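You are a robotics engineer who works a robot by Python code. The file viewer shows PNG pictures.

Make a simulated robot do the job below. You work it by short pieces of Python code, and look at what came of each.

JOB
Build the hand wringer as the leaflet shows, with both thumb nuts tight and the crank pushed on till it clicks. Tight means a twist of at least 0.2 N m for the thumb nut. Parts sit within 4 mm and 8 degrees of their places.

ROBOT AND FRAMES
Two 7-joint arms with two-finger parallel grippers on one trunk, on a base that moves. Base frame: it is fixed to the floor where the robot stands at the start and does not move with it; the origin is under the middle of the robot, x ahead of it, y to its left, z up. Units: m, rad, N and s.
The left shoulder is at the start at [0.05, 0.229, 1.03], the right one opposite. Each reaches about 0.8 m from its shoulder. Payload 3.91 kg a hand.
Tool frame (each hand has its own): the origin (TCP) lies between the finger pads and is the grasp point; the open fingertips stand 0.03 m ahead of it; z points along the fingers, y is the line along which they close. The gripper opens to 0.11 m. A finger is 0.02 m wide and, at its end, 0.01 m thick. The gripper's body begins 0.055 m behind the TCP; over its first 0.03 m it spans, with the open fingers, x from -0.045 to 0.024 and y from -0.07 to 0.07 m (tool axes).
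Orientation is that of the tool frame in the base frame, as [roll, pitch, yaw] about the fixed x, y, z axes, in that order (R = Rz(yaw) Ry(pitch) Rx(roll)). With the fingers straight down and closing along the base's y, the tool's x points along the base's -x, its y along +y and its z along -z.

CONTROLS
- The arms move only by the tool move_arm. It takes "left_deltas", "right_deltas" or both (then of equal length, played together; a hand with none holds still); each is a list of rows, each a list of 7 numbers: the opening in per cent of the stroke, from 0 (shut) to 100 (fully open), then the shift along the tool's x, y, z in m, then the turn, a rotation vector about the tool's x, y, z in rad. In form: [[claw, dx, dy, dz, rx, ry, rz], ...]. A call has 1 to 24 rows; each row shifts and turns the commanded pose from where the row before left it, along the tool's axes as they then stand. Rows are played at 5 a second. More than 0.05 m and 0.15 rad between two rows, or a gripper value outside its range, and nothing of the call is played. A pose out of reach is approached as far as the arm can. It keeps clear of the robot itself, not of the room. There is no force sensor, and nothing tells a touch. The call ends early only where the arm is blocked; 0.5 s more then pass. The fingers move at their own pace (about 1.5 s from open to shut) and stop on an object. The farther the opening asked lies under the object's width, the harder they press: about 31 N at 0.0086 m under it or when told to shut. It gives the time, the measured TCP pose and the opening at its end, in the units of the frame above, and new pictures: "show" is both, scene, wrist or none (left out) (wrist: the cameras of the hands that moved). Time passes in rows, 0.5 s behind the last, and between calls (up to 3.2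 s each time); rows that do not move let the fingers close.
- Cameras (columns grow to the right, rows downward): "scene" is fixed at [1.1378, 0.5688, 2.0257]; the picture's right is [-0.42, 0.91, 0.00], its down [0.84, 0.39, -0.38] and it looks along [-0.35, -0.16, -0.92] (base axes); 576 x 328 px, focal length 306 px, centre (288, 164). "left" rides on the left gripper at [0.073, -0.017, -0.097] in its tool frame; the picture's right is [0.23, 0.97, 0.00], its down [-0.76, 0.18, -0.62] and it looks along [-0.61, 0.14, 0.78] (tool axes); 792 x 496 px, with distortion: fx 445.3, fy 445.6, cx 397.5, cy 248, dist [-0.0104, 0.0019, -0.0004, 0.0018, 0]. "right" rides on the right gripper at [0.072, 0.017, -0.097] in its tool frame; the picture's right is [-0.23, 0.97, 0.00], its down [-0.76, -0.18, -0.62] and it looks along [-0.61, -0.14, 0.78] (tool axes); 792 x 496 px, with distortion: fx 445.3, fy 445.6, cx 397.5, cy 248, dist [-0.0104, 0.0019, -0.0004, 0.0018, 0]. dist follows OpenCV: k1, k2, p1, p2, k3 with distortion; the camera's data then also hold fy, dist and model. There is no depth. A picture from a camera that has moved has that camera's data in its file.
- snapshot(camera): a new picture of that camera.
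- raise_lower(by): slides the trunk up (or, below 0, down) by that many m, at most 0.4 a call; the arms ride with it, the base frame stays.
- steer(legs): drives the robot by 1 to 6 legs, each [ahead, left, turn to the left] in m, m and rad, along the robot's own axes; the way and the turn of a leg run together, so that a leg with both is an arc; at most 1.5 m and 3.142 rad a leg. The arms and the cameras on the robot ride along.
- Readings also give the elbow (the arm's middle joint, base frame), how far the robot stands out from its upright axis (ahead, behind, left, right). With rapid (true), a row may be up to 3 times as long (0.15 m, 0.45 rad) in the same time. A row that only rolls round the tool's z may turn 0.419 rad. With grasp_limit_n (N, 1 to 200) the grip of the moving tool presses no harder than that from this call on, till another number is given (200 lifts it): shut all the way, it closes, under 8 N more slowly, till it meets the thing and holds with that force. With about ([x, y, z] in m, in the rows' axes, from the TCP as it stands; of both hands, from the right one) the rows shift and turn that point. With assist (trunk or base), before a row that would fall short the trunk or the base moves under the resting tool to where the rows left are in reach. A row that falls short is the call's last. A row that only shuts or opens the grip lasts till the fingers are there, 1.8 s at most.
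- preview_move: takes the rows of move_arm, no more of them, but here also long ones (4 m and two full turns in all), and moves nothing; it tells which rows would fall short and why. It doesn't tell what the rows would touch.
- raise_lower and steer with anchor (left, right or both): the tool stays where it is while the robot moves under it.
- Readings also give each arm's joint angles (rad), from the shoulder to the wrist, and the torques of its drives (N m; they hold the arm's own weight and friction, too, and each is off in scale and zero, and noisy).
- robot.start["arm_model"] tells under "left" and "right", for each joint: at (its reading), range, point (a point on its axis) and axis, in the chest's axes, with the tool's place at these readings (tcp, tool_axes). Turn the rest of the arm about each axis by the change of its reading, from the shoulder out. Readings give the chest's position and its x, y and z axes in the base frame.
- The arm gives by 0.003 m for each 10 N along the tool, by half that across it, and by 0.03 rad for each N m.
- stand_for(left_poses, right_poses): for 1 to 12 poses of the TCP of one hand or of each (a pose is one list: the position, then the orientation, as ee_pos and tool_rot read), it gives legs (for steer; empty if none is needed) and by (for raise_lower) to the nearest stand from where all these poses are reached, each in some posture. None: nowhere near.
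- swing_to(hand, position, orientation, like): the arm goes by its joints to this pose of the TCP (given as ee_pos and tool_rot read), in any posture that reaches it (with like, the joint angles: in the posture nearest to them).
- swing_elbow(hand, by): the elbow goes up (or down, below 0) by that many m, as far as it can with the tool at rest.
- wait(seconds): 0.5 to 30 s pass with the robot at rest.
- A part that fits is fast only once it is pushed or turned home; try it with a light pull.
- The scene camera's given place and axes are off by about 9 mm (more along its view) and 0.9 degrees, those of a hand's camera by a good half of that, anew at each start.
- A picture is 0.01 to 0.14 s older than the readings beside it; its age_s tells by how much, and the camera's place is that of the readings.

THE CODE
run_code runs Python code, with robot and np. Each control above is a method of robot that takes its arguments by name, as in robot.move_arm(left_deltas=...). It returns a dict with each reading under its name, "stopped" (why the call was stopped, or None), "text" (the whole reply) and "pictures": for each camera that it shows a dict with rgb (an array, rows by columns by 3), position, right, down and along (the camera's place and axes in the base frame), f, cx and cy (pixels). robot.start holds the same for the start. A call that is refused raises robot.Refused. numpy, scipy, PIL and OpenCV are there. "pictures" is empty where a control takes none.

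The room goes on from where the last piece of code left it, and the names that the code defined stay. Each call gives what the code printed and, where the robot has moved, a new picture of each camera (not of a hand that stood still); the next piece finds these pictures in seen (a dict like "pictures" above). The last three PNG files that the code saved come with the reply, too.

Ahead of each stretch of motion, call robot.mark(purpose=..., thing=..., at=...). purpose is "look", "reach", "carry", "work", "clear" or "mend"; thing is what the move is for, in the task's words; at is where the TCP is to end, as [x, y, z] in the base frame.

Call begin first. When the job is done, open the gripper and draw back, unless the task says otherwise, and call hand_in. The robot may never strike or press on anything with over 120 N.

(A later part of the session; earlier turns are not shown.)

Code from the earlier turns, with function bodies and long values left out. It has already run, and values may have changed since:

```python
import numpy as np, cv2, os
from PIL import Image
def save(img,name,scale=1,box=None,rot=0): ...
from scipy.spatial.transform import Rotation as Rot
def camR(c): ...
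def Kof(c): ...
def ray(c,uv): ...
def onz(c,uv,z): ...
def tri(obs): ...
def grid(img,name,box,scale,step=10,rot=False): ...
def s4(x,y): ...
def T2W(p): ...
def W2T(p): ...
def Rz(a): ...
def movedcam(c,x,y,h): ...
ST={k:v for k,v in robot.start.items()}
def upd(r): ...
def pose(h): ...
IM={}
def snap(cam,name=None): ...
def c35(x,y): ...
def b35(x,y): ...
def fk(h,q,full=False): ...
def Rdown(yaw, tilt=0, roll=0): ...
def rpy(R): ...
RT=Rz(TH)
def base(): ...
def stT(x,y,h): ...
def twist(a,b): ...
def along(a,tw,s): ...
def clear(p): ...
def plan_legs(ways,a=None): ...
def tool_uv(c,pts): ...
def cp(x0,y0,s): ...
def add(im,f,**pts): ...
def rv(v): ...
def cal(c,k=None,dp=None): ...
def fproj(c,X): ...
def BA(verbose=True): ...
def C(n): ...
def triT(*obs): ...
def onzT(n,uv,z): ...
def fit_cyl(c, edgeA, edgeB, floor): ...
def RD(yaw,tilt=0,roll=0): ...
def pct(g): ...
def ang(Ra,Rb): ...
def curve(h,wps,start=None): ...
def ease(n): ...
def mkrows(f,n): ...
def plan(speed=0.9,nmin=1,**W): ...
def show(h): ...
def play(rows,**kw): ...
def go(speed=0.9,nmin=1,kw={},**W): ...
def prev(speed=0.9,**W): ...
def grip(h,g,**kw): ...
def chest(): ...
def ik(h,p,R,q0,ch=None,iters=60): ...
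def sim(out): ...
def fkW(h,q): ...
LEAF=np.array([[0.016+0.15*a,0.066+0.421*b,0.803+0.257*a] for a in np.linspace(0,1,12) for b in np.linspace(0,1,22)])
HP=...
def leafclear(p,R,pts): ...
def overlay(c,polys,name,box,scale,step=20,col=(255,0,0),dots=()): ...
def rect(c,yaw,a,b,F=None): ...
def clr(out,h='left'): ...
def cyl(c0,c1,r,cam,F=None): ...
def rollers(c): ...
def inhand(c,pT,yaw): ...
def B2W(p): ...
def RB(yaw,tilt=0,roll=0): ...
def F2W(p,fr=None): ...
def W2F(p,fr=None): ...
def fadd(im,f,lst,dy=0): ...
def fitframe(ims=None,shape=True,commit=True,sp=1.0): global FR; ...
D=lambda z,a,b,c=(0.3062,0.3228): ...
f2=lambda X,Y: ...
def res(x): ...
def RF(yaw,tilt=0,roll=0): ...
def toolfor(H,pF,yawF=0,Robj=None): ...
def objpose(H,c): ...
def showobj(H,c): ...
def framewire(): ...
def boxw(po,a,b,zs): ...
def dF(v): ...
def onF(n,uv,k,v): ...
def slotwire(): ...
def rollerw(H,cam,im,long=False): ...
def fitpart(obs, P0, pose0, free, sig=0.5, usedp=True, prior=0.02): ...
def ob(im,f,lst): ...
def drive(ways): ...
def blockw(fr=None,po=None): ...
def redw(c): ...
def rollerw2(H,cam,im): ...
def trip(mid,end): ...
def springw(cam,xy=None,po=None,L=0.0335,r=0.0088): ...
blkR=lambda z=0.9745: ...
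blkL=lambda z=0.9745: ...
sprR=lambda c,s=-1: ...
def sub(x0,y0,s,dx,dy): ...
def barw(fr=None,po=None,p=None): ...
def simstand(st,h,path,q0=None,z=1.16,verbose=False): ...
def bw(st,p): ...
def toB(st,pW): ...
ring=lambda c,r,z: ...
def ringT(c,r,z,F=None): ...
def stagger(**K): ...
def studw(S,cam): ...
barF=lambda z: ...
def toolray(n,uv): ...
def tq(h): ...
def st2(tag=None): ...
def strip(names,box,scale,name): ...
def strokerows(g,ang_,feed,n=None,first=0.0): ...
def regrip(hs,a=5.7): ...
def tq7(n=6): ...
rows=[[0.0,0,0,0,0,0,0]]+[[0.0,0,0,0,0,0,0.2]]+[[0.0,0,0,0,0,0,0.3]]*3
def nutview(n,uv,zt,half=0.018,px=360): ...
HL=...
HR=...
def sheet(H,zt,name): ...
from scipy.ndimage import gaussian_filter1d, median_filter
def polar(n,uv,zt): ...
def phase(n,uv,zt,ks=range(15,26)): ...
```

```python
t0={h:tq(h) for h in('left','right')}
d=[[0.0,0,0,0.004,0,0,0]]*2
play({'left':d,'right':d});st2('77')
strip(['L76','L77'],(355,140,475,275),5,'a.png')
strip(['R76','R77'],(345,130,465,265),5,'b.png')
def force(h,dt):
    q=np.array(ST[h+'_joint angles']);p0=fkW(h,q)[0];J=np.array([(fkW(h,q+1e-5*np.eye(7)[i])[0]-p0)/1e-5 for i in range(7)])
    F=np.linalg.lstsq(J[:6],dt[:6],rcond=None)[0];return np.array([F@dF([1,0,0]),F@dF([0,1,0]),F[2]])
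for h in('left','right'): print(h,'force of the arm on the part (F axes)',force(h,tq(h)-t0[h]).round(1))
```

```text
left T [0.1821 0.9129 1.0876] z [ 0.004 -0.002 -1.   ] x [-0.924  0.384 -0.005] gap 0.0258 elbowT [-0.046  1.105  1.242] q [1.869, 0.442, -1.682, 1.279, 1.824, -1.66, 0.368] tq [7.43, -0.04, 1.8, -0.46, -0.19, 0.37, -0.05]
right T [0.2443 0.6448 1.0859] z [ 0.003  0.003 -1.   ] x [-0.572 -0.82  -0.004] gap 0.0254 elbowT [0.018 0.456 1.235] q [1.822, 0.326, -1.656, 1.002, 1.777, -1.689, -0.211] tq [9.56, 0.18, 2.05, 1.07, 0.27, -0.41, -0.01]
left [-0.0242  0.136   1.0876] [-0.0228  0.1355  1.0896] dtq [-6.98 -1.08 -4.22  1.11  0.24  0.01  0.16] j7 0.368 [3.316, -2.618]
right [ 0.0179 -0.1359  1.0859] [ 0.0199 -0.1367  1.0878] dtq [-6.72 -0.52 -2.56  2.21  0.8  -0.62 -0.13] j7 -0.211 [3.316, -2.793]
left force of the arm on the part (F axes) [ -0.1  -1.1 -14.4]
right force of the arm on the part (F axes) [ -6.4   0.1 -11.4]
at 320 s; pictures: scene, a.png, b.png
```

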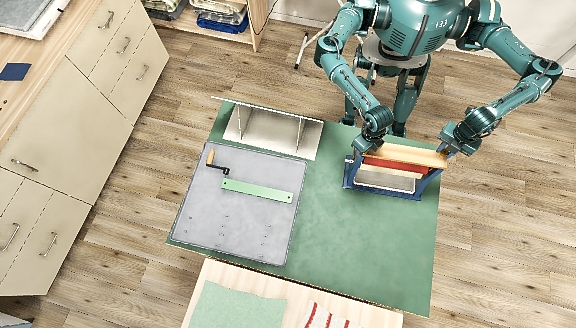

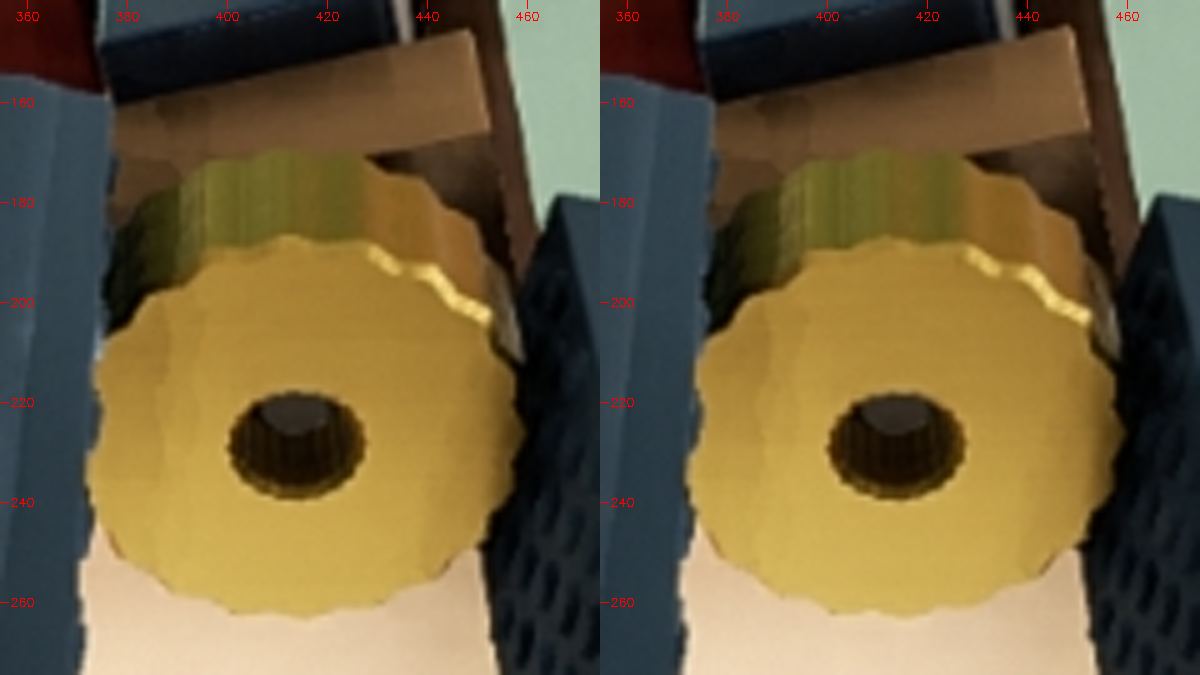

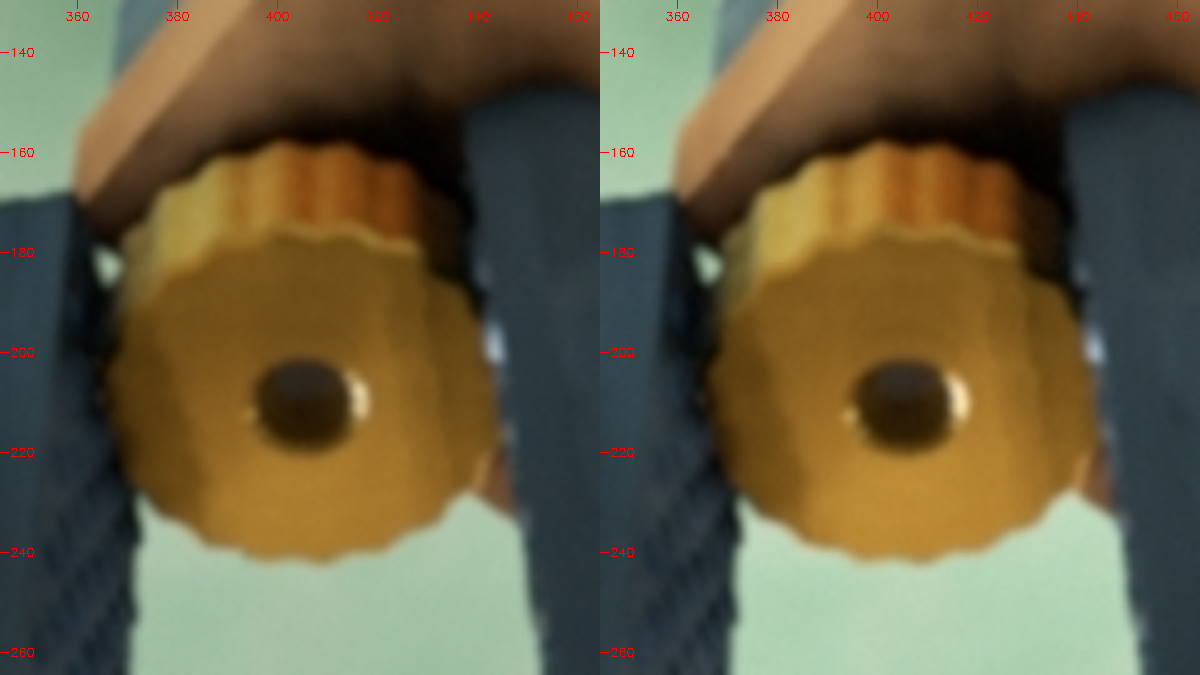

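```python
d=[[0.0,0,0,0.003,0,0,0]]*2
play({'left':d,'right':d});st2('78')
strip(['L76','L78'],(355,140,475,275),5,'a.png')
strip(['R76','R78'],(345,130,465,265),5,'b.png')
for h in('left','right'): print(h,'force of the arm on the part (F axes)',force(h,tq(h)-t0[h]).round(1))
print(chest()[0])
```

```text
left T [0.1824 0.9126 1.0859] z [ 0.013 -0.006 -1.   ] x [-0.923  0.384 -0.014] gap 0.0259 elbowT [-0.048  1.107  1.241] q [1.864, 0.447, -1.681, 1.286, 1.815, -1.649, 0.368] tq [4.49, -0.33, -0.33, 0.41, 0.22, 0.21, 0.07]
right T [0.2441 0.6448 1.0857] z [ 0.015  0.009 -1.   ] x [-0.575 -0.818 -0.016] gap 0.0254 elbowT [0.014 0.455 1.234] q [1.819, 0.33, -1.653, 1.009, 1.77, -1.681, -0.206] tq [4.63, -0.7, -0.4, 1.72, 0.58, -0.58, -0.05]
left [-0.024   0.1358  1.0859] [-0.0247  0.1363  1.0861] dtq [-9.92 -1.37 -6.35  1.98  0.65 -0.15  0.28] j7 0.368 [3.316, -2.618]
right [ 0.0177 -0.1359  1.0857] [ 0.0177 -0.1364  1.0858] dtq [-11.65  -1.4   -5.01   2.86   1.11  -0.79  -0.17] j7 -0.206 [3.142, -2.793]
left force of the arm on the part (F axes) [ -2.   -1.  -20.4]
right force of the arm on the part (F axes) [ -7.1   1.  -20.6]
[0.0298 0.6002 1.1607]
at 321 s; pictures: scene, a.png, b.png
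```

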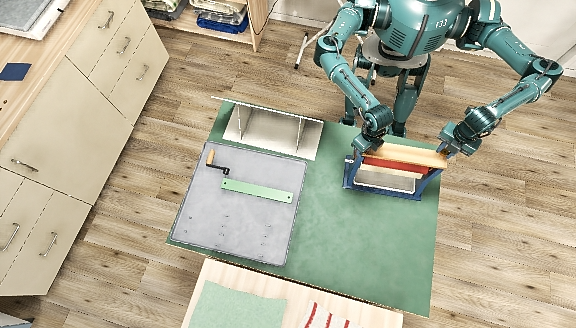

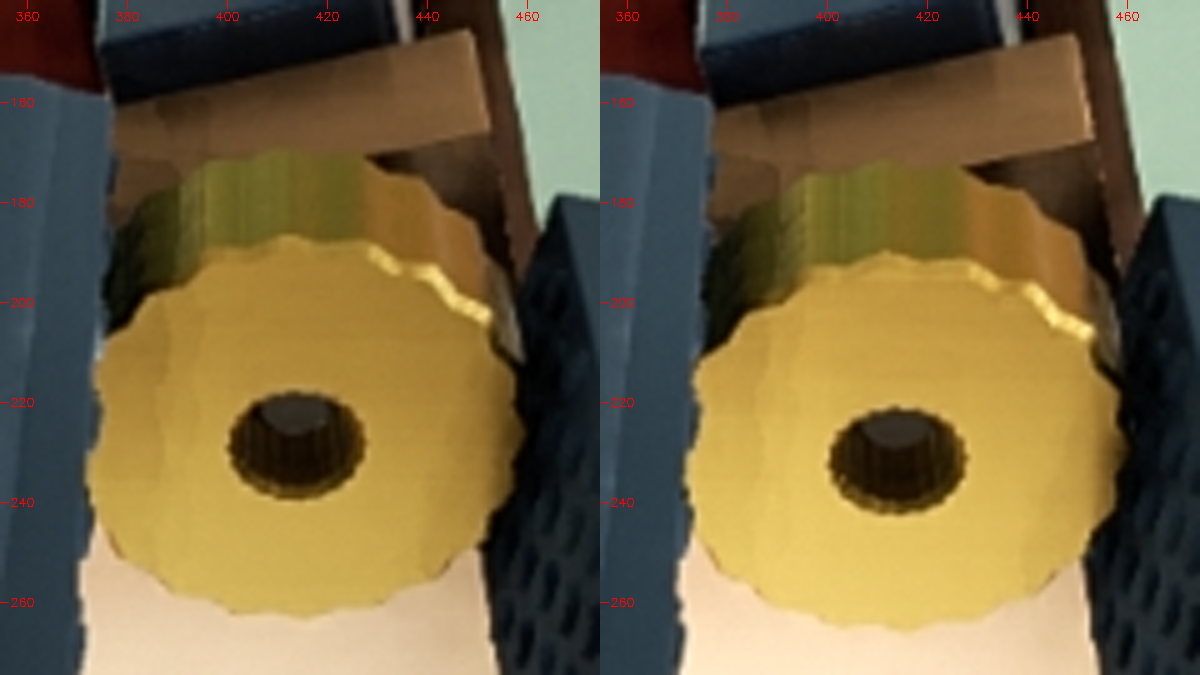

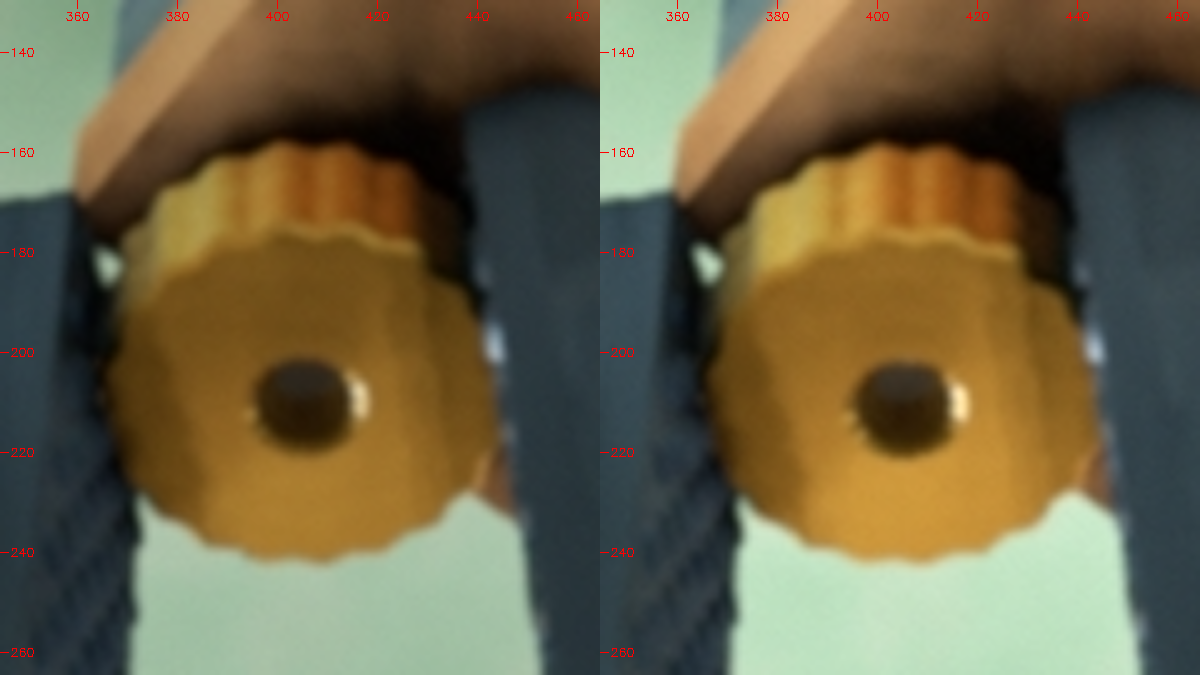

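```python
rows=[[0.0,0,0,-0.007,0,0,0]]*2+[[0.0,0,0,0,0,0,0.25]]+[[0.0,0,0,0,0,0,0.415]]*3
play({h:rows for h in('left','right')});st2('79')
strip(['L78','L79'],(355,140,475,275),5,'a.png')
strip(['R78','R79'],(345,130,465,265),5,'b.png')
```

```text
left T [0.1836 0.9122 1.0879] z [-0.003 -0.003 -1.   ] x [ 0.312  0.95  -0.004] gap 0.0259 elbowT [-0.04   1.106  1.23 ] q [1.822, 0.44, -1.606, 1.272, 1.772, -1.705, -1.119] tq [14.48, -0.23, 5.75, 0.15, 0.41, 0.01, -0.15]
right T [0.2478 0.6459 1.0867] z [-0.001 -0.001 -1.   ] x [-0.863  0.506  0.   ] gap 0.0257 elbowT [0.014 0.456 1.244] q [1.852, 0.318, -1.714, 0.998, 1.824, -1.67, 1.276] tq [16.18, 0.97, 4.32, -0.65, 0.19, -0.38, 0.17]
left [-0.0228  0.1353  1.0879] [-0.0215  0.1363  1.0877] dtq [ 0.07 -1.27 -0.27  1.72  0.84 -0.35  0.06] j7 -1.119 [1.745, -4.189]
right [ 0.0214 -0.1351  1.0867] [ 0.0207 -0.1343  1.0878] dtq [-0.1   0.27 -0.29  0.49  0.72 -0.59  0.05] j7 1.276 [1.745, -4.189]
at 323 s; pictures: scene, right, left, a.png, b.png
```

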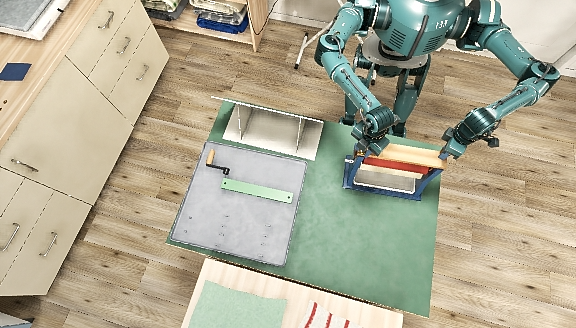

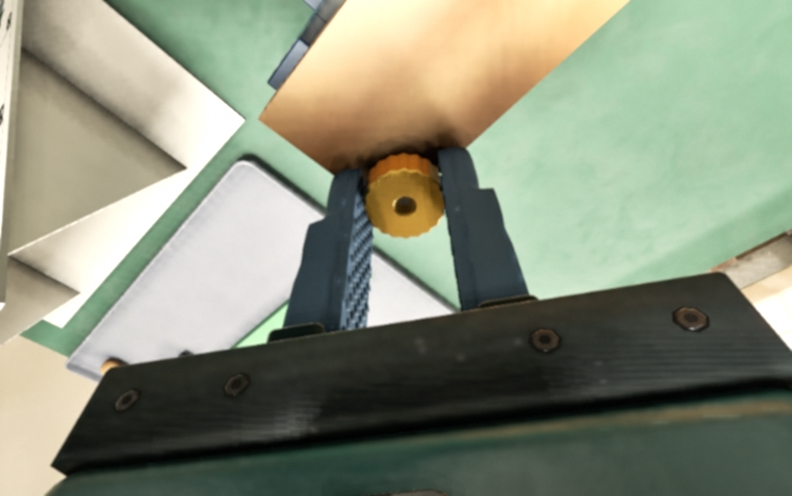

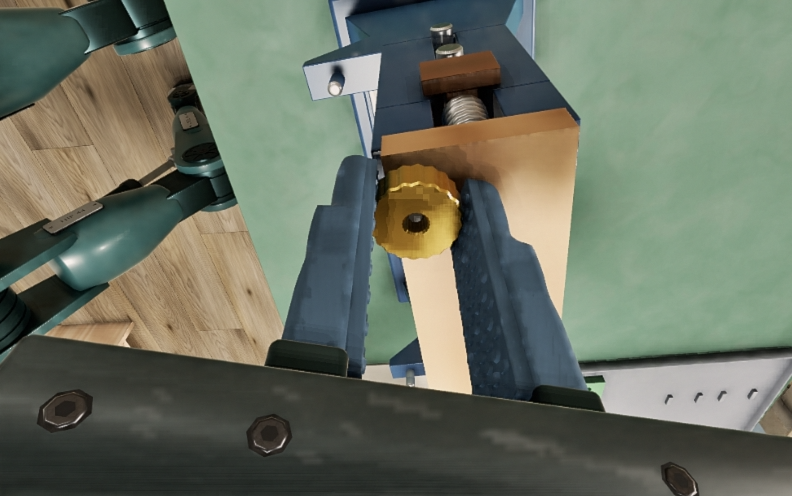

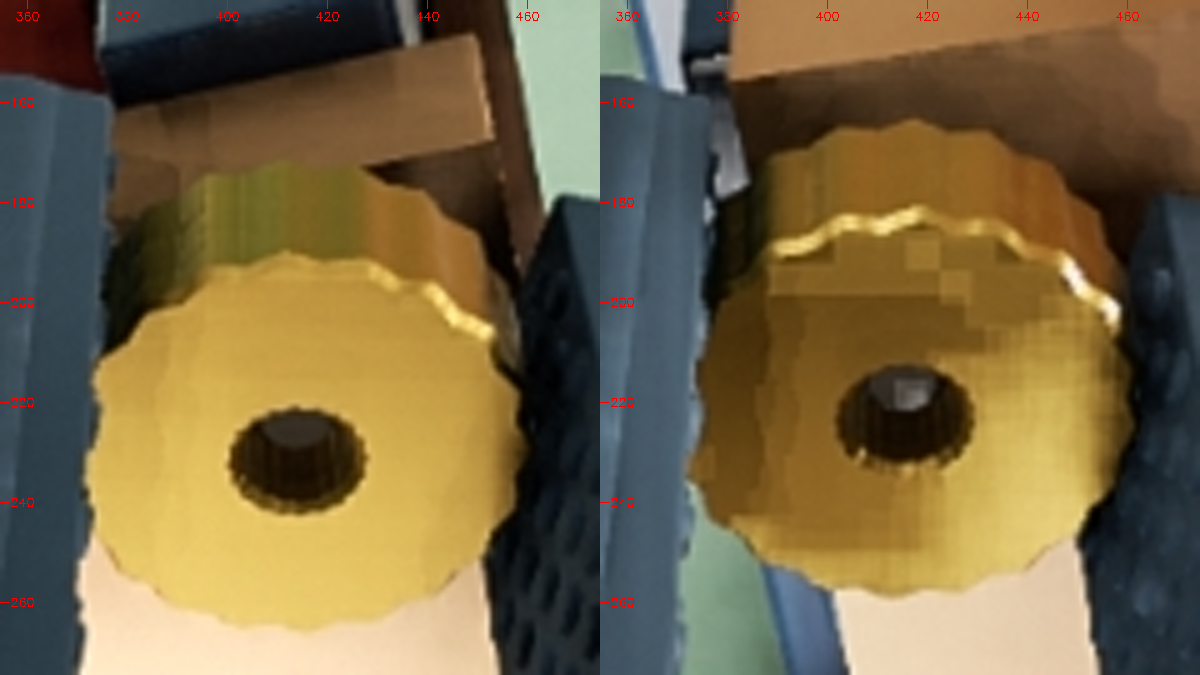

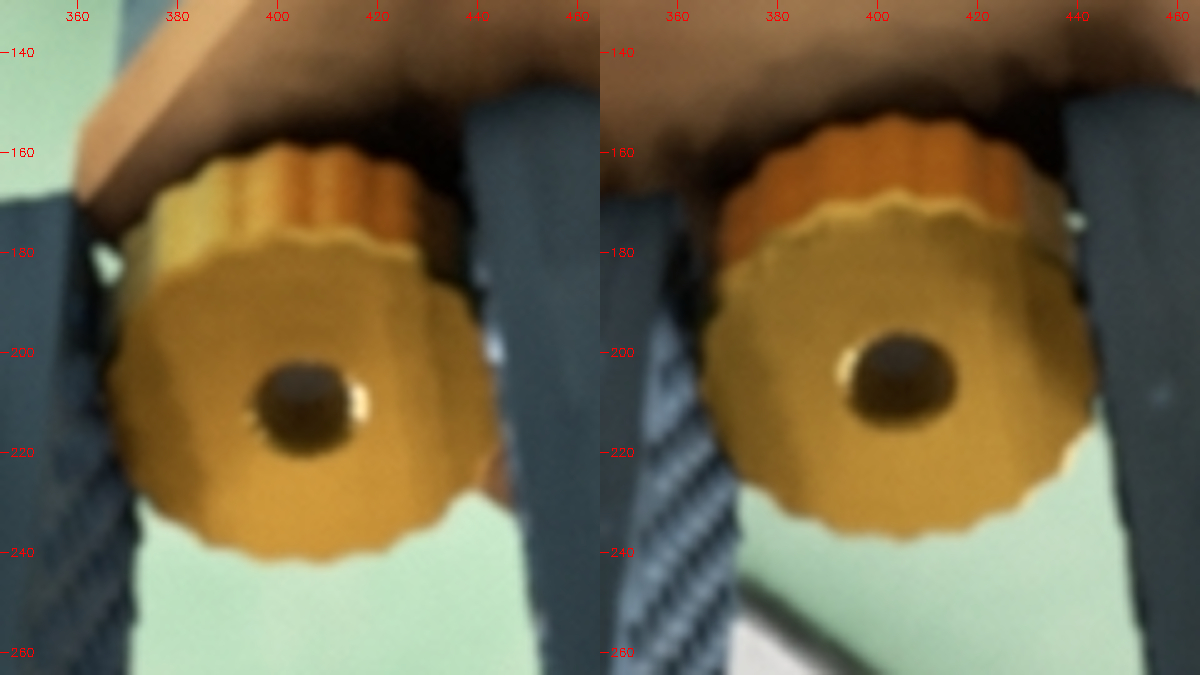

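```python
for n,uv,zt in(('L76',(413.6,228.2),.0165),('L78',(413.8,231.6),.0155),('L79',(415.5,223.4),.0165),('R76',(405.3,210),.016),('R78',(405.7,211),.016),('R79',(403.9,205.4),.016)):
    Z,xa,im=phase(n,uv,zt);print(n,'amp %.0f um'%(abs(Z[20])*2e6),'phase20 %.1f'%((np.degrees(np.angle(Z[20]))/20)%18),'tool yaw %.1f'%xa)
overlay('L79',framewire(),'a.png',(280,0,620,200),4)
overlay('R75',framewire(),'b.png',(300,0,600,200),4)
overlay('L76',framewire(),'c.png',(0,0,500,300),2.5,step=50)
```

```text
L76 amp 138 um phase20 8.7 tool yaw 153.4
L78 amp 174 um phase20 8.5 tool yaw 153.1
L79 amp 227 um phase20 6.8 tool yaw 67.5
R76 amp 202 um phase20 8.8 tool yaw -128.9
R78 amp 186 um phase20 8.4 tool yaw -129.3
R79 amp 224 um phase20 8.6 tool yaw 145.3
at 323 s; pictures: a.png, b.png, c.png
```

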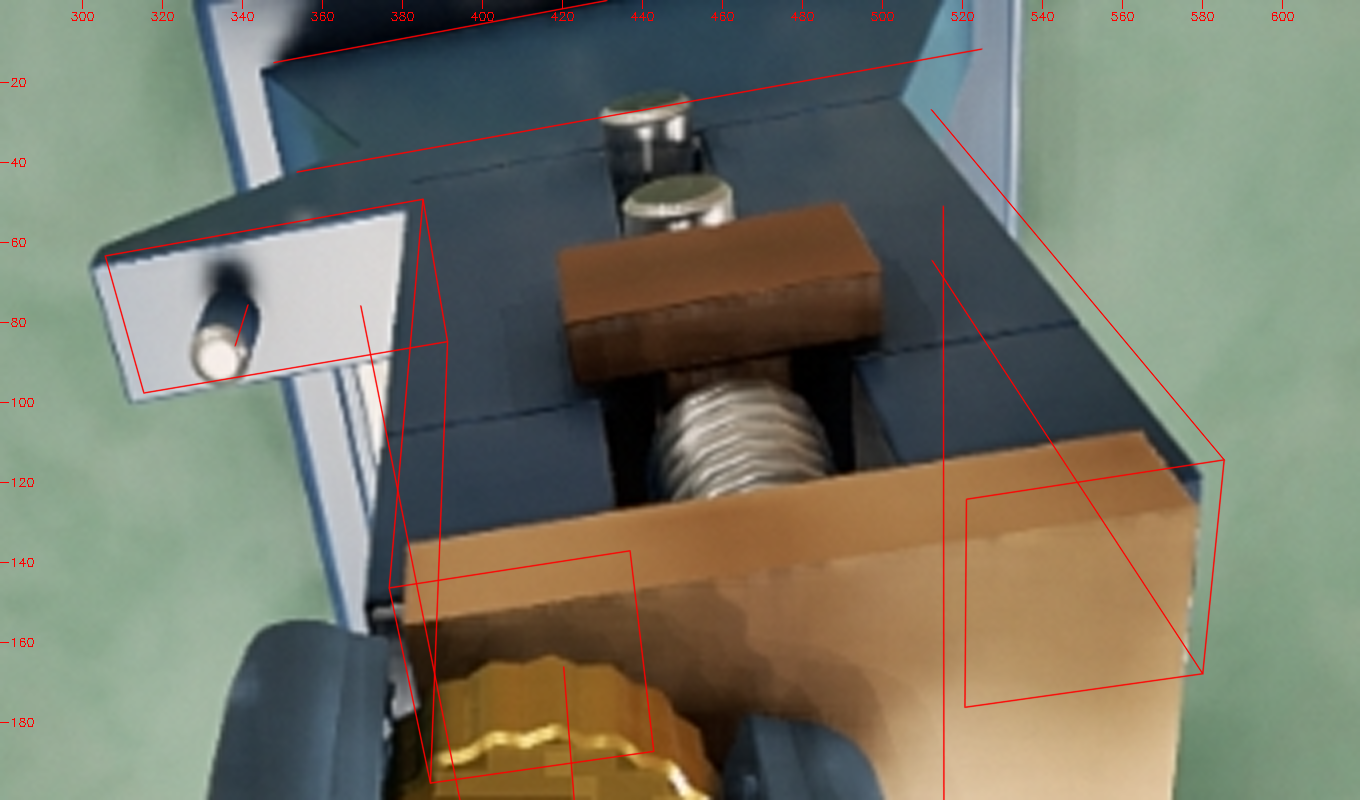

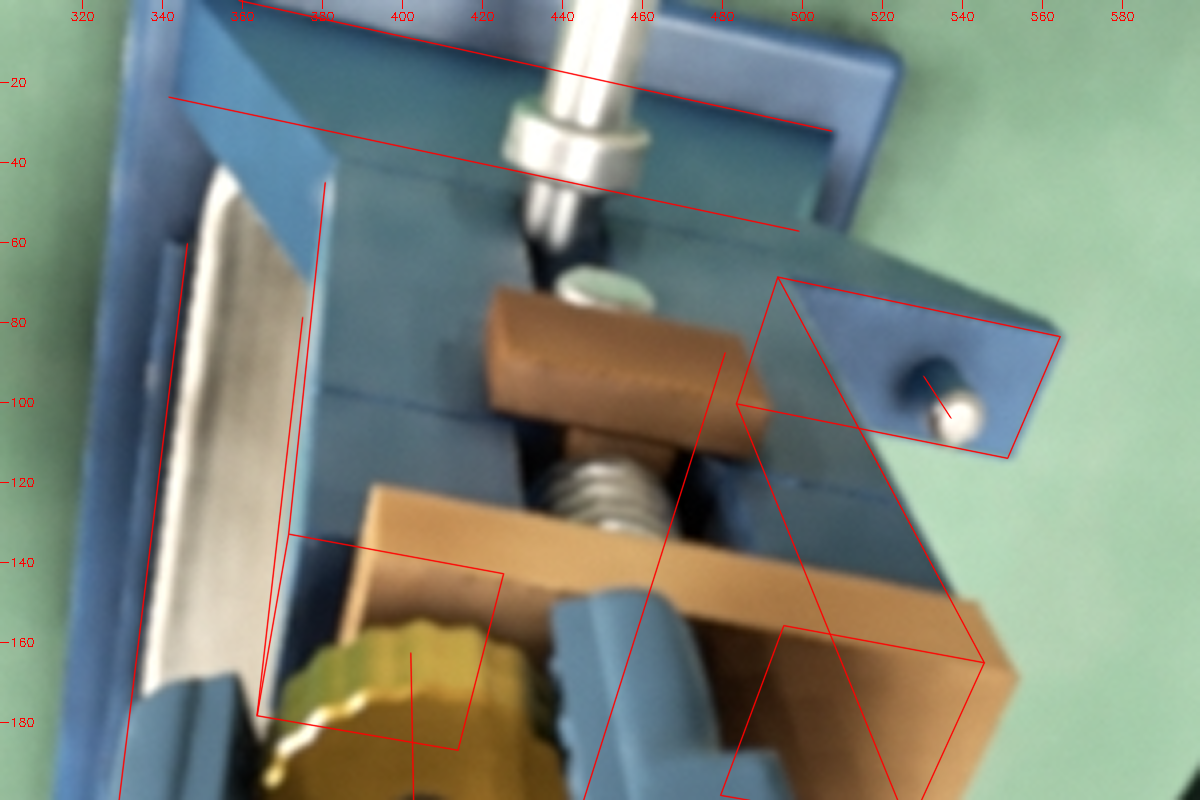

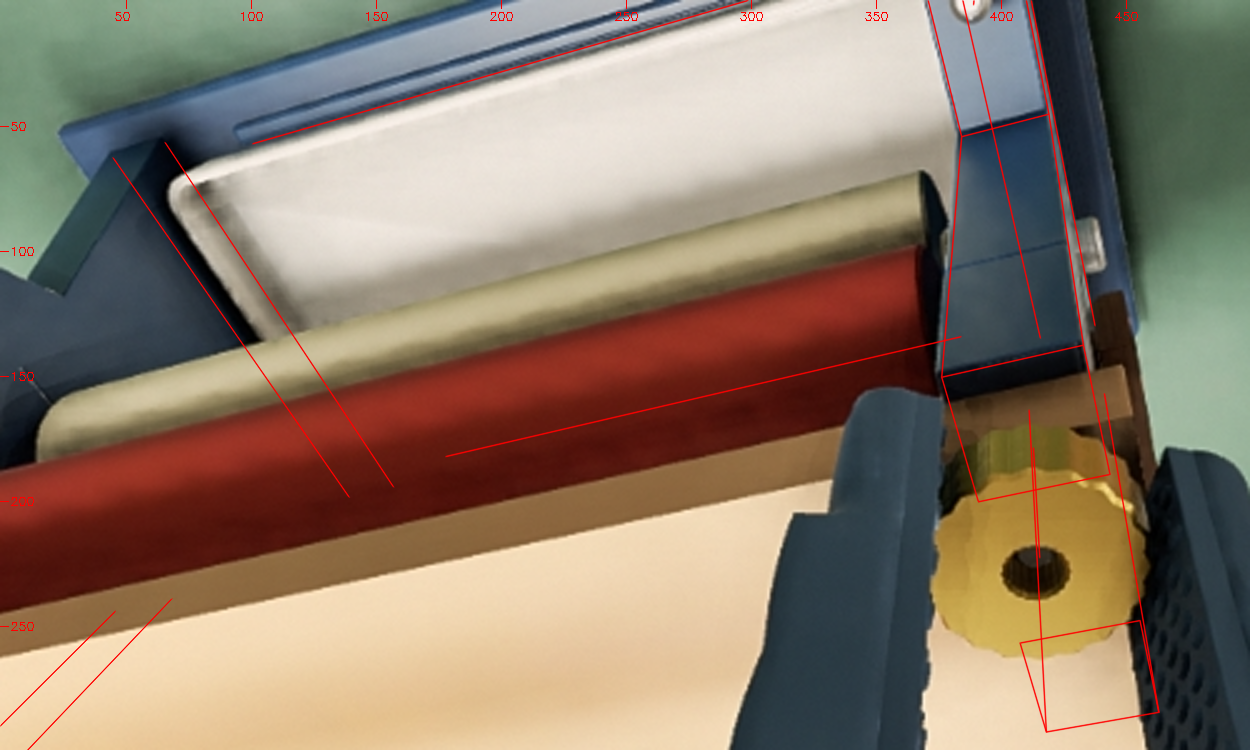

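```python
for j in robot.start['arm_model']['right']['joints'] if 'joints' in robot.start['arm_model']['right'] else []: print(j['range'])
print(onzT('L54',cp(415,220,10)(255,430),0.8155))
a=cp(190,30,5)
for nm,uv in dict(hubL=(385,545),hubR=(540,570),hL=(556,135),hR=(1010,235)).items(): print(nm,onzT('L4',a(*uv),0.8158))
grid(IM['R57']['rgb'],'a.png',(40,0,420,260),3,step=20)
grid(IM['R58']['rgb'],'b.png',(0,0,420,330),3,step=20)
grid(IM['L55']['rgb'],'c.png',(400,100,792,400),3,step=20)
```

```text
[0.3682 0.1387 0.8155]
hubL [0.3696 0.1388 0.8158]
hubR [0.3428 0.1364 0.8158]
hL [0.3464 0.053  0.8158]
hR [0.2787 0.0501 0.8158]
at 323 s; pictures: a.png, b.png, c.png
```

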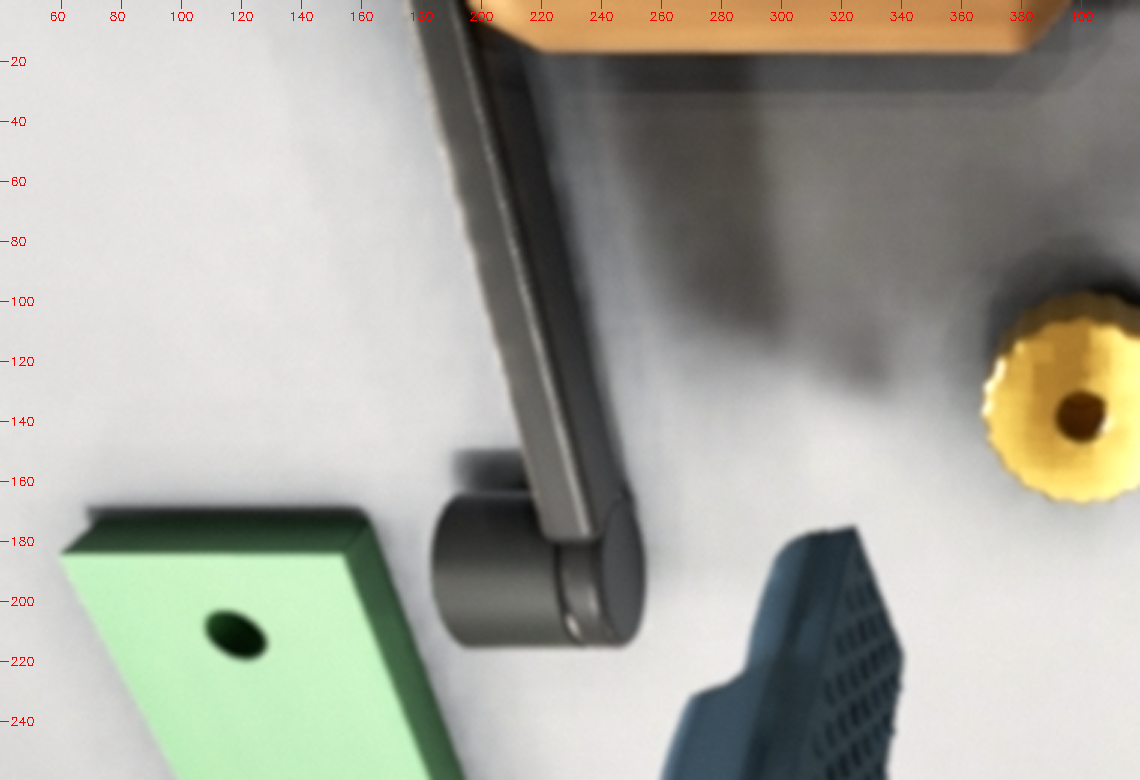

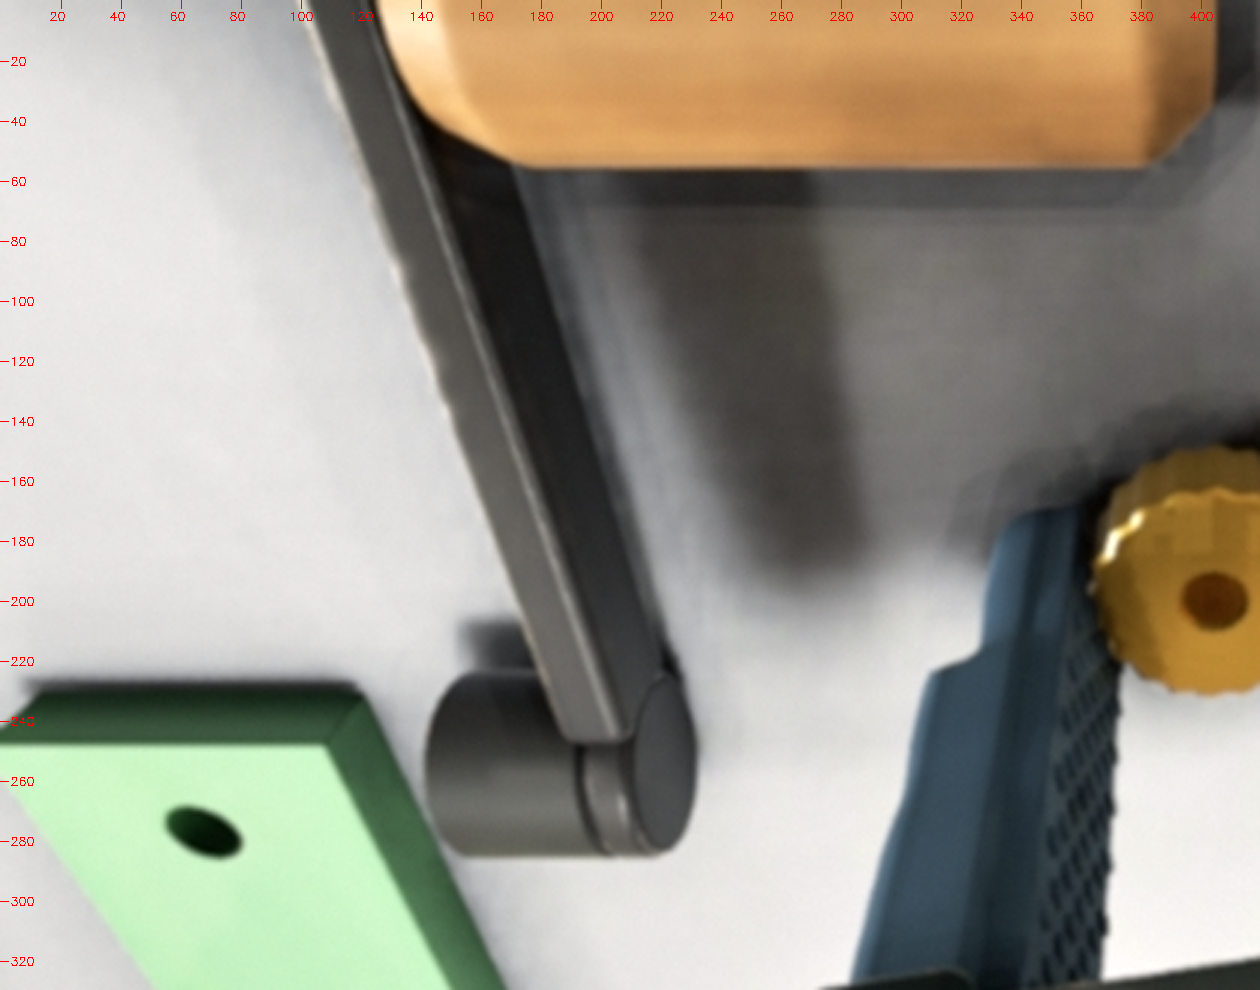

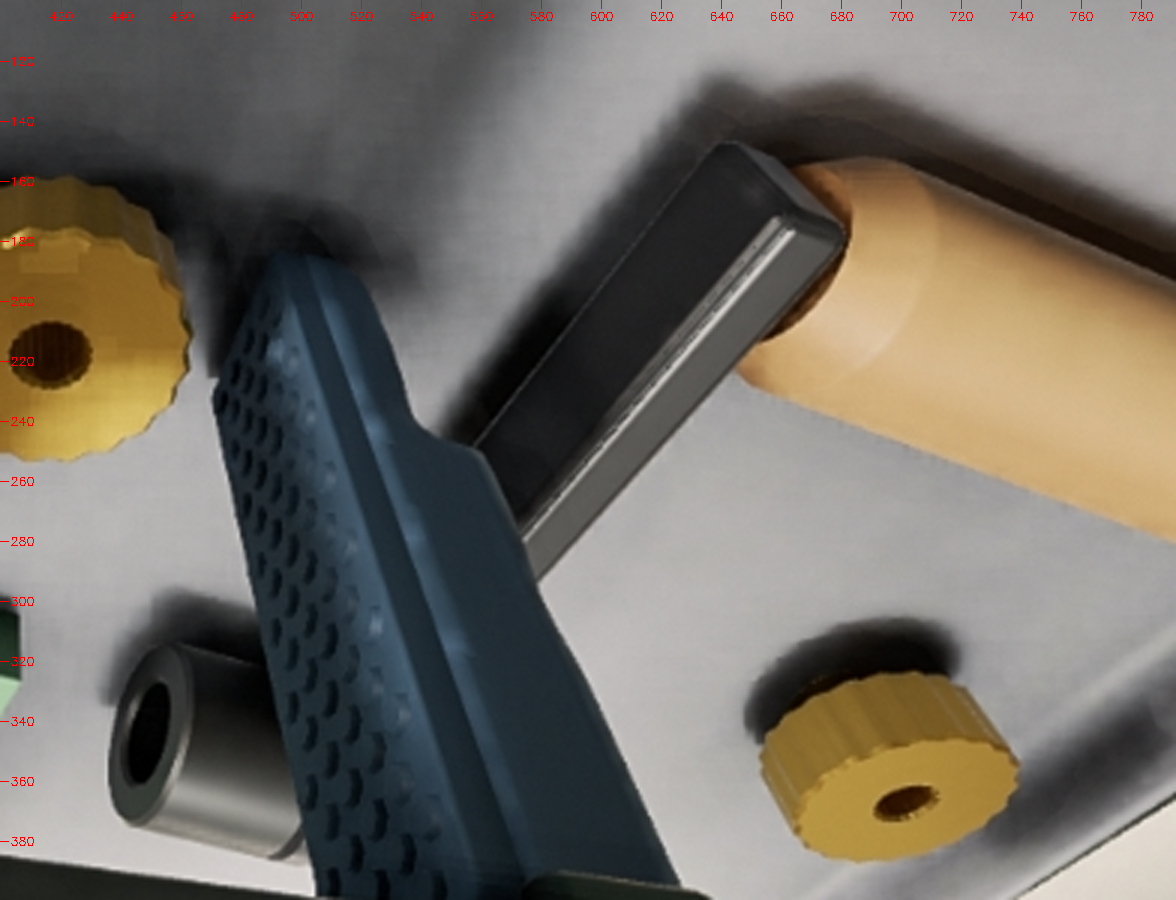

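```python
from scipy.optimize import least_squares
def raydist(n,uv,p,ax):
    o,d=ray(C(n),uv);nn=np.cross(d,ax);return abs((p-o)@nn)/np.linalg.norm(nn)
def rayplane(n,uv,p,ax):
    o,d=ray(C(n),uv);return o+d*((p-o)@ax)/(d@ax)
def ptres(n,uv,p):
    o,d=ray(C(n),uv);d=d/np.linalg.norm(d);v=p-o;return v-d*(v@d)
c54=cp(415,220,10);r57=cp(40,0,3);r58=cp(0,0,3);b54=cp(410,60,3);a4=cp(190,30,5);c55=cp(400,100,3)
hubS=[('L54',c54(400,205)),('L54',c54(620,275)),('L54',c54(220,677)),('L54',c54(560,772)),('R57',r57(490,492)),('R57',r57(480,647)),('R57',r57(600,647)),('R58',r58(500,671)),('R58',r58(480,856)),('R58',r58(640,856)),('L4',a4(440,487)),('L4',a4(420,616)),('L55',c55(220,652)),('L55',c55(200,843))]
hanS=[('R57',r57(560,52)),('R57',r57(1000,52)),('R58',r58(560,167)),('R58',r58(1120,168)),('L54',b54(700,115)),('L54',b54(960,232)),('L54',b54(600,300)),('L54',b54(860,402)),('L4',a4(660,68)),('L4',a4(960,138)),('L4',a4(640,243)),('L4',a4(930,307)),('L55',c55(960,185)),('L55',c55(1150,270)),('L55',c55(830,415)),('L55',c55(1130,524))]
def Kpose(x): 
    R=RT@Rz(x[3])@np.diag([1,-1,-1.])@Rot.from_rotvec([x[4],x[5],0]).as_matrix();return T2W(x[:3]),R
def res(x):
    p,R=Kpose(x);a_=R[:,0];rh,rw,Lc,Lh=x[6:10];r=[]
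    r+=[raydist(n,u,p,a_)-rh for n,u in hubS]+[raydist(n,u,p+Lc*R[:,1],a_)-rw for n,u in hanS]
    r+=list(ptres('L54',c54(255,430),p))+list(ptres('L55',c55(149,733),p))+list(ptres('R57',r57(622,572),p-Lh*a_))+list(ptres('R58',r58(665,764),p-Lh*a_))
    return np.array(r)*1000
s=least_squares(res,[0.3685,0.1387,0.8155,0.03,0,0,0.012,0.0125,0.085,0.026],x_scale=.001);KX=s.x;print(KX.round(4),np.degrees(KX[3:6]).round(2),res(KX).round(1))
KP=dict(rh=KX[6],rw=KX[7],Lc=KX[8],Lh=KX[9],t=0.006,Lw=0.067,rs=0.0066)
def crankw(po,cam,k=None):
    k=k or KP;p,R=po;F=lambda v:p+R@np.array(v,float)
    W_=cyl([0,0,0],[-k['Lh'],0,0],k['rh'],cam,F)+cyl([-k['Lh']-0.006,k['Lc'],0],[-k['Lh']-k['Lw']+0.006,k['Lc'],0],k['rw'],cam,F)
    W_+=cyl([0,0,0],[-1e-4,0,0],k['rs'],cam,F)[:1]+cyl([-k['Lh']-k['Lw'],k['Lc'],0],[-k['Lh'],k['Lc'],0],k['rw']*.7,cam,F)[:1]
    for x in(-k['Lh'],-k['Lh']+k['t']): W_.append(np.array([F([x,y,z]) for y,z in((.006,.008),(k['Lc']+.008,.008),(k['Lc']+.008,-.008),(.006,-.008))]))
    return W_
overlay('L54',crankw(Kpose(KX),C('L54')),'a.png',(410,60,780,320),3)
overlay('R58',crankw(Kpose(KX),C('R58')),'b.png',(0,0,420,330),3)
# board
pts={'c1':[('R57',r57(62,552))],'c2':[('R57',r57(345,554)),('R58',r58(326,744))],'h':[('R57',r57(236,634)),('R58',r58(204,832)),('L54',(350.3,257))]}
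print(triT(*pts['h']));zb=triT(*pts['h'])[0][2]
for k_,v in pts.items(): print(k_,[onzT(n,u,zb).round(4) for n,u in v])
print('hole',onzT('R57',r57(205,634),zb),onzT('R57',r57(268,634),zb), 'bottom corner',onzT('R58',r58(362,695),0.803))
print(robot.start['arm_model']['right'])
```

```text
[ 0.3678  0.1387  0.8146  0.0216 -0.014   0.0247  0.0117  0.012   0.0849  0.0247] [ 1.24 -0.8   1.41] [-0.2 -0.3  0.5  0.5  0.4 -0.4 -0.3  0.3 -0.4 -0.2 -0.9  0.1  0.8  0.   0.3  0.1  0.  -0.  -0.3 -0.3  0.3  0.1 -0.1 -0.2  0.2  0.3  0.5  0.3 -0.6 -0.7 -0.1
 -0.5 -0.3  0.1  0.2  0.1 -0.4  0.  -0.1  0.4  0.1  0.2]
(array([0.4075, 0.1528, 0.8131]), array([0.0005, 0.0002, 0.0006]))
c1 [array([0.4287, 0.1378, 0.8131])]
c2 [array([0.3855, 0.1368, 0.8131]), array([0.3853, 0.1368, 0.8131])]
h [array([0.4074, 0.1521, 0.8131]), array([0.4073, 0.1526, 0.8131]), array([0.4075, 0.1536, 0.8131])]
hole [0.4124 0.1523 0.8131] [0.4023 0.152  0.8131] bottom corner [0.3855 0.1367 0.803 ]
{'at': [2.21063, 0.05637, -1.41791, 1.06395, 2.08584, -2.0101, 1.17583], 'range': [[-1.15192, 2.96706], [-0.40143, 2.56563], [-2.56563, 2.56563], [0.03491, 2.51327], [-2.86234, 2.86234], [-2.00713, 2.00713], [-3.00197, 3.00197]], 'point': [[0.05, -0.1646, 0.0], [0.05, -0.229, 0.0], [0.1245, -0.2342, 0.0554], [0.2973, -0.2267, 0.1879], [0.3452, -0.1571, 0.2377], [0.4163, 0.0133, 0.3244], [0.4163, 0.0133, 0.2694]], 'axis': [[0.0, -1.0, 0.0], [0.5971, 0.0, -0.8022], [0.8009, -0.0564, 0.5962], [-0.597, -0.152, 0.7877], [0.3483, 0.8354, 0.4253], [0.923, -0.3849, 0.0], [0.0, 0.0, -1.0]], 'slides': [False, False, False, False, False, False, False], 'tcp': [0.4163, 0.0133, 0.1344], 'tool_axes': [[-1.0, 0.0, 0.0], [0.0, 1.0, 0.0], [0.0, 0.0, -1.0]]}
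at 323 s; pictures: a.png, b.png
```

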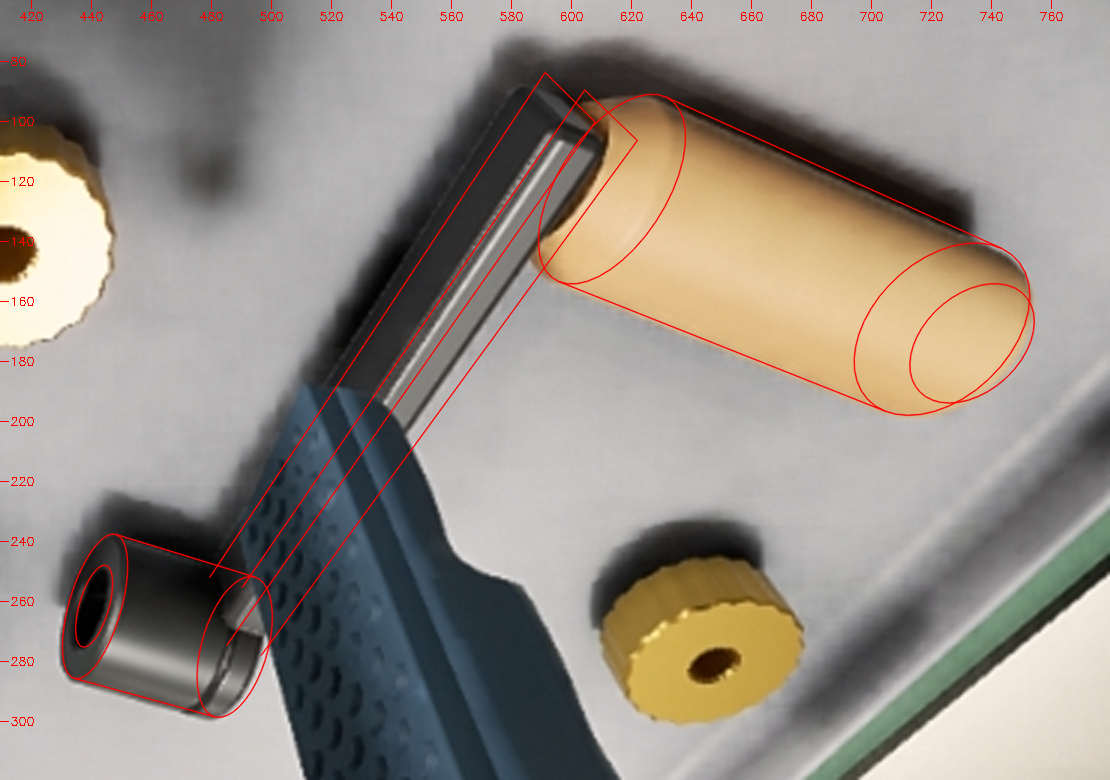

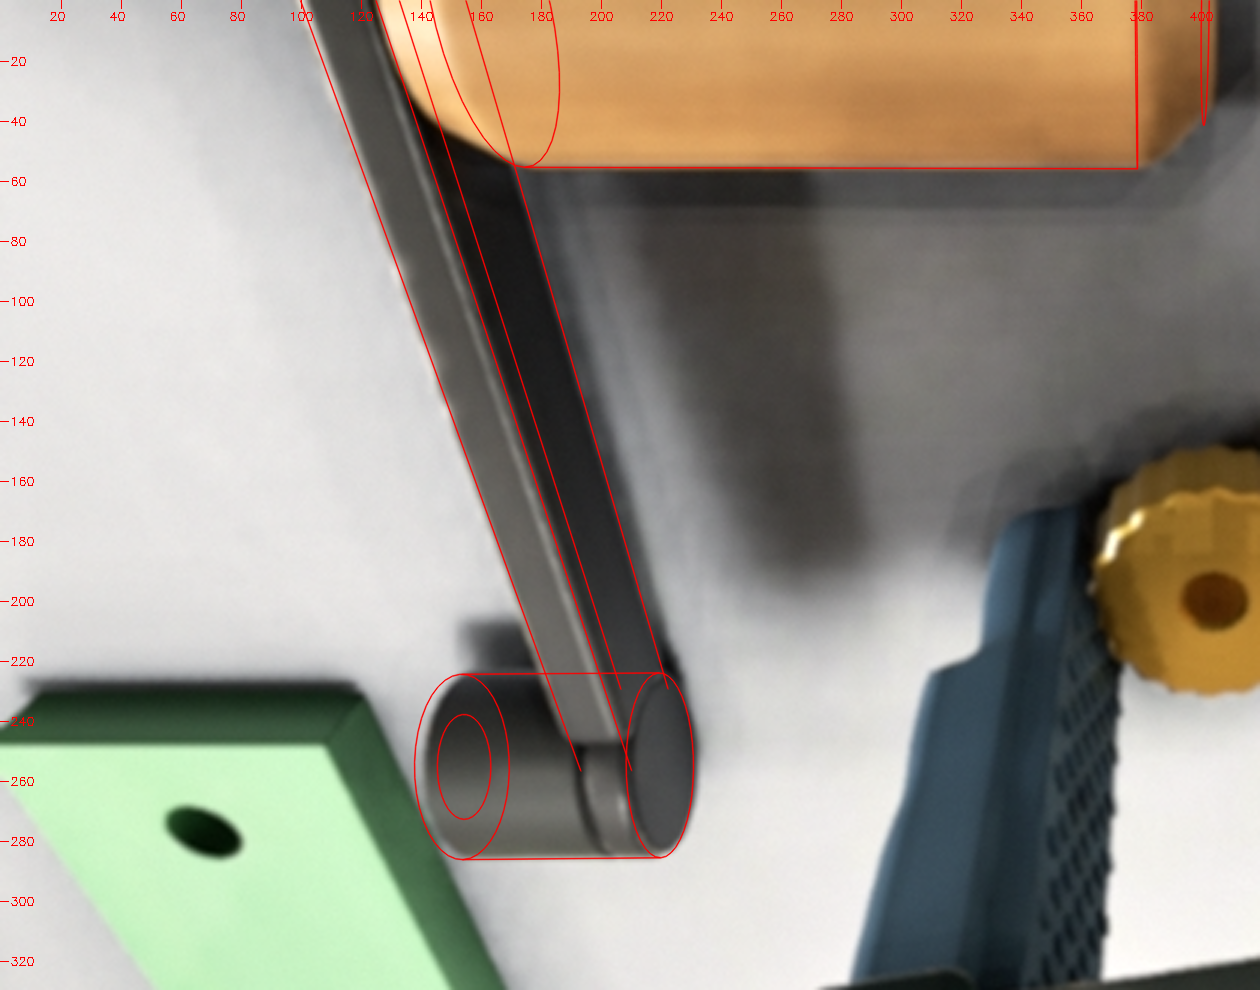

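```python
ims=[cv2.resize(IM[n]['rgb'],(396,248)) for n in ['L0','R0','L1','R1','L2','R2']]
Image.fromarray(np.vstack([np.hstack(ims[:3]),np.hstack(ims[3:])])).save('a.png')
import os;print([f for f in os.listdir('.') if f.endswith('.png')]);print(LEAF.shape,LEAF.min(0),LEAF.max(0));print(HP)
```

```text
['a.png', 'c.png', 's.png', 'b.png']
(264, 3) [0.016 0.066 0.803] [0.166 0.487 1.06 ]
[[ 0.    -0.068  0.03 ]
 [ 0.    -0.068  0.   ]
 [ 0.    -0.068 -0.03 ]
 [ 0.    -0.068 -0.06 ]
 [ 0.    -0.068 -0.1  ]
 [ 0.     0.068  0.03 ]
 [ 0.     0.068  0.   ]
 [ 0.     0.068 -0.03 ]
 [ 0.     0.068 -0.06 ]
 [ 0.     0.068 -0.1  ]
 [-0.045 -0.07  -0.07 ]
 [-0.045  0.    -0.07 ]
 [-0.045  0.07  -0.07 ]
 [ 0.085  0.    -0.1  ]]
at 323 s; pictures: a.png
```

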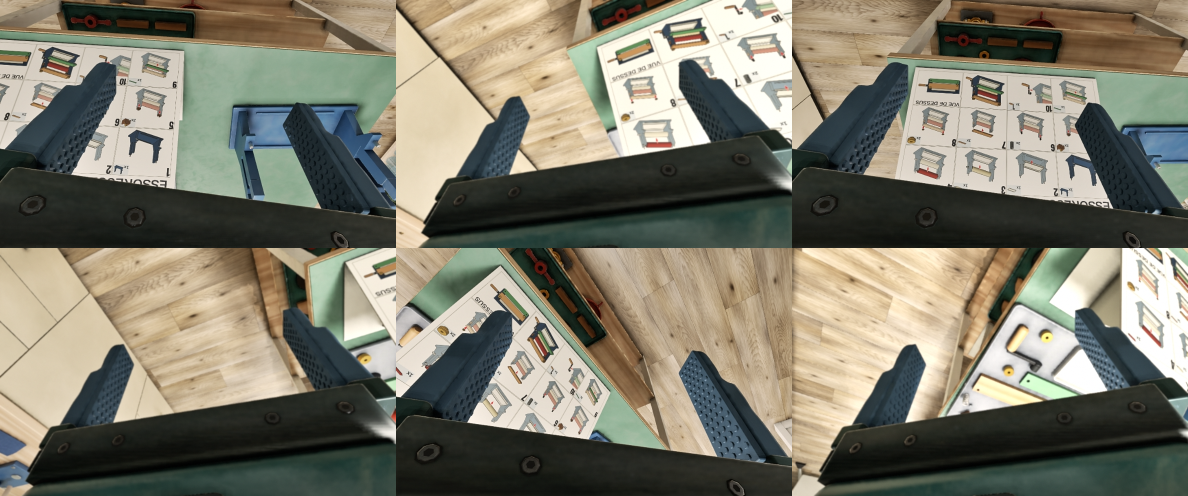

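```python
im=IM['L1']['rgb'][130:250,230:620][::-1,::-1]
Image.fromarray(cv2.resize(np.ascontiguousarray(im),None,fx=3.6,fy=3.6,interpolation=cv2.INTER_LANCZOS4)).save('a.png')
im=IM['R0']['rgb'][0:200,400:792][::-1,::-1]
Image.fromarray(cv2.resize(np.ascontiguousarray(im),None,fx=3.6,fy=3.6,interpolation=cv2.INTER_LANCZOS4)).save('b.png')
```

```text
at 323 s; pictures: a.png, b.png
```

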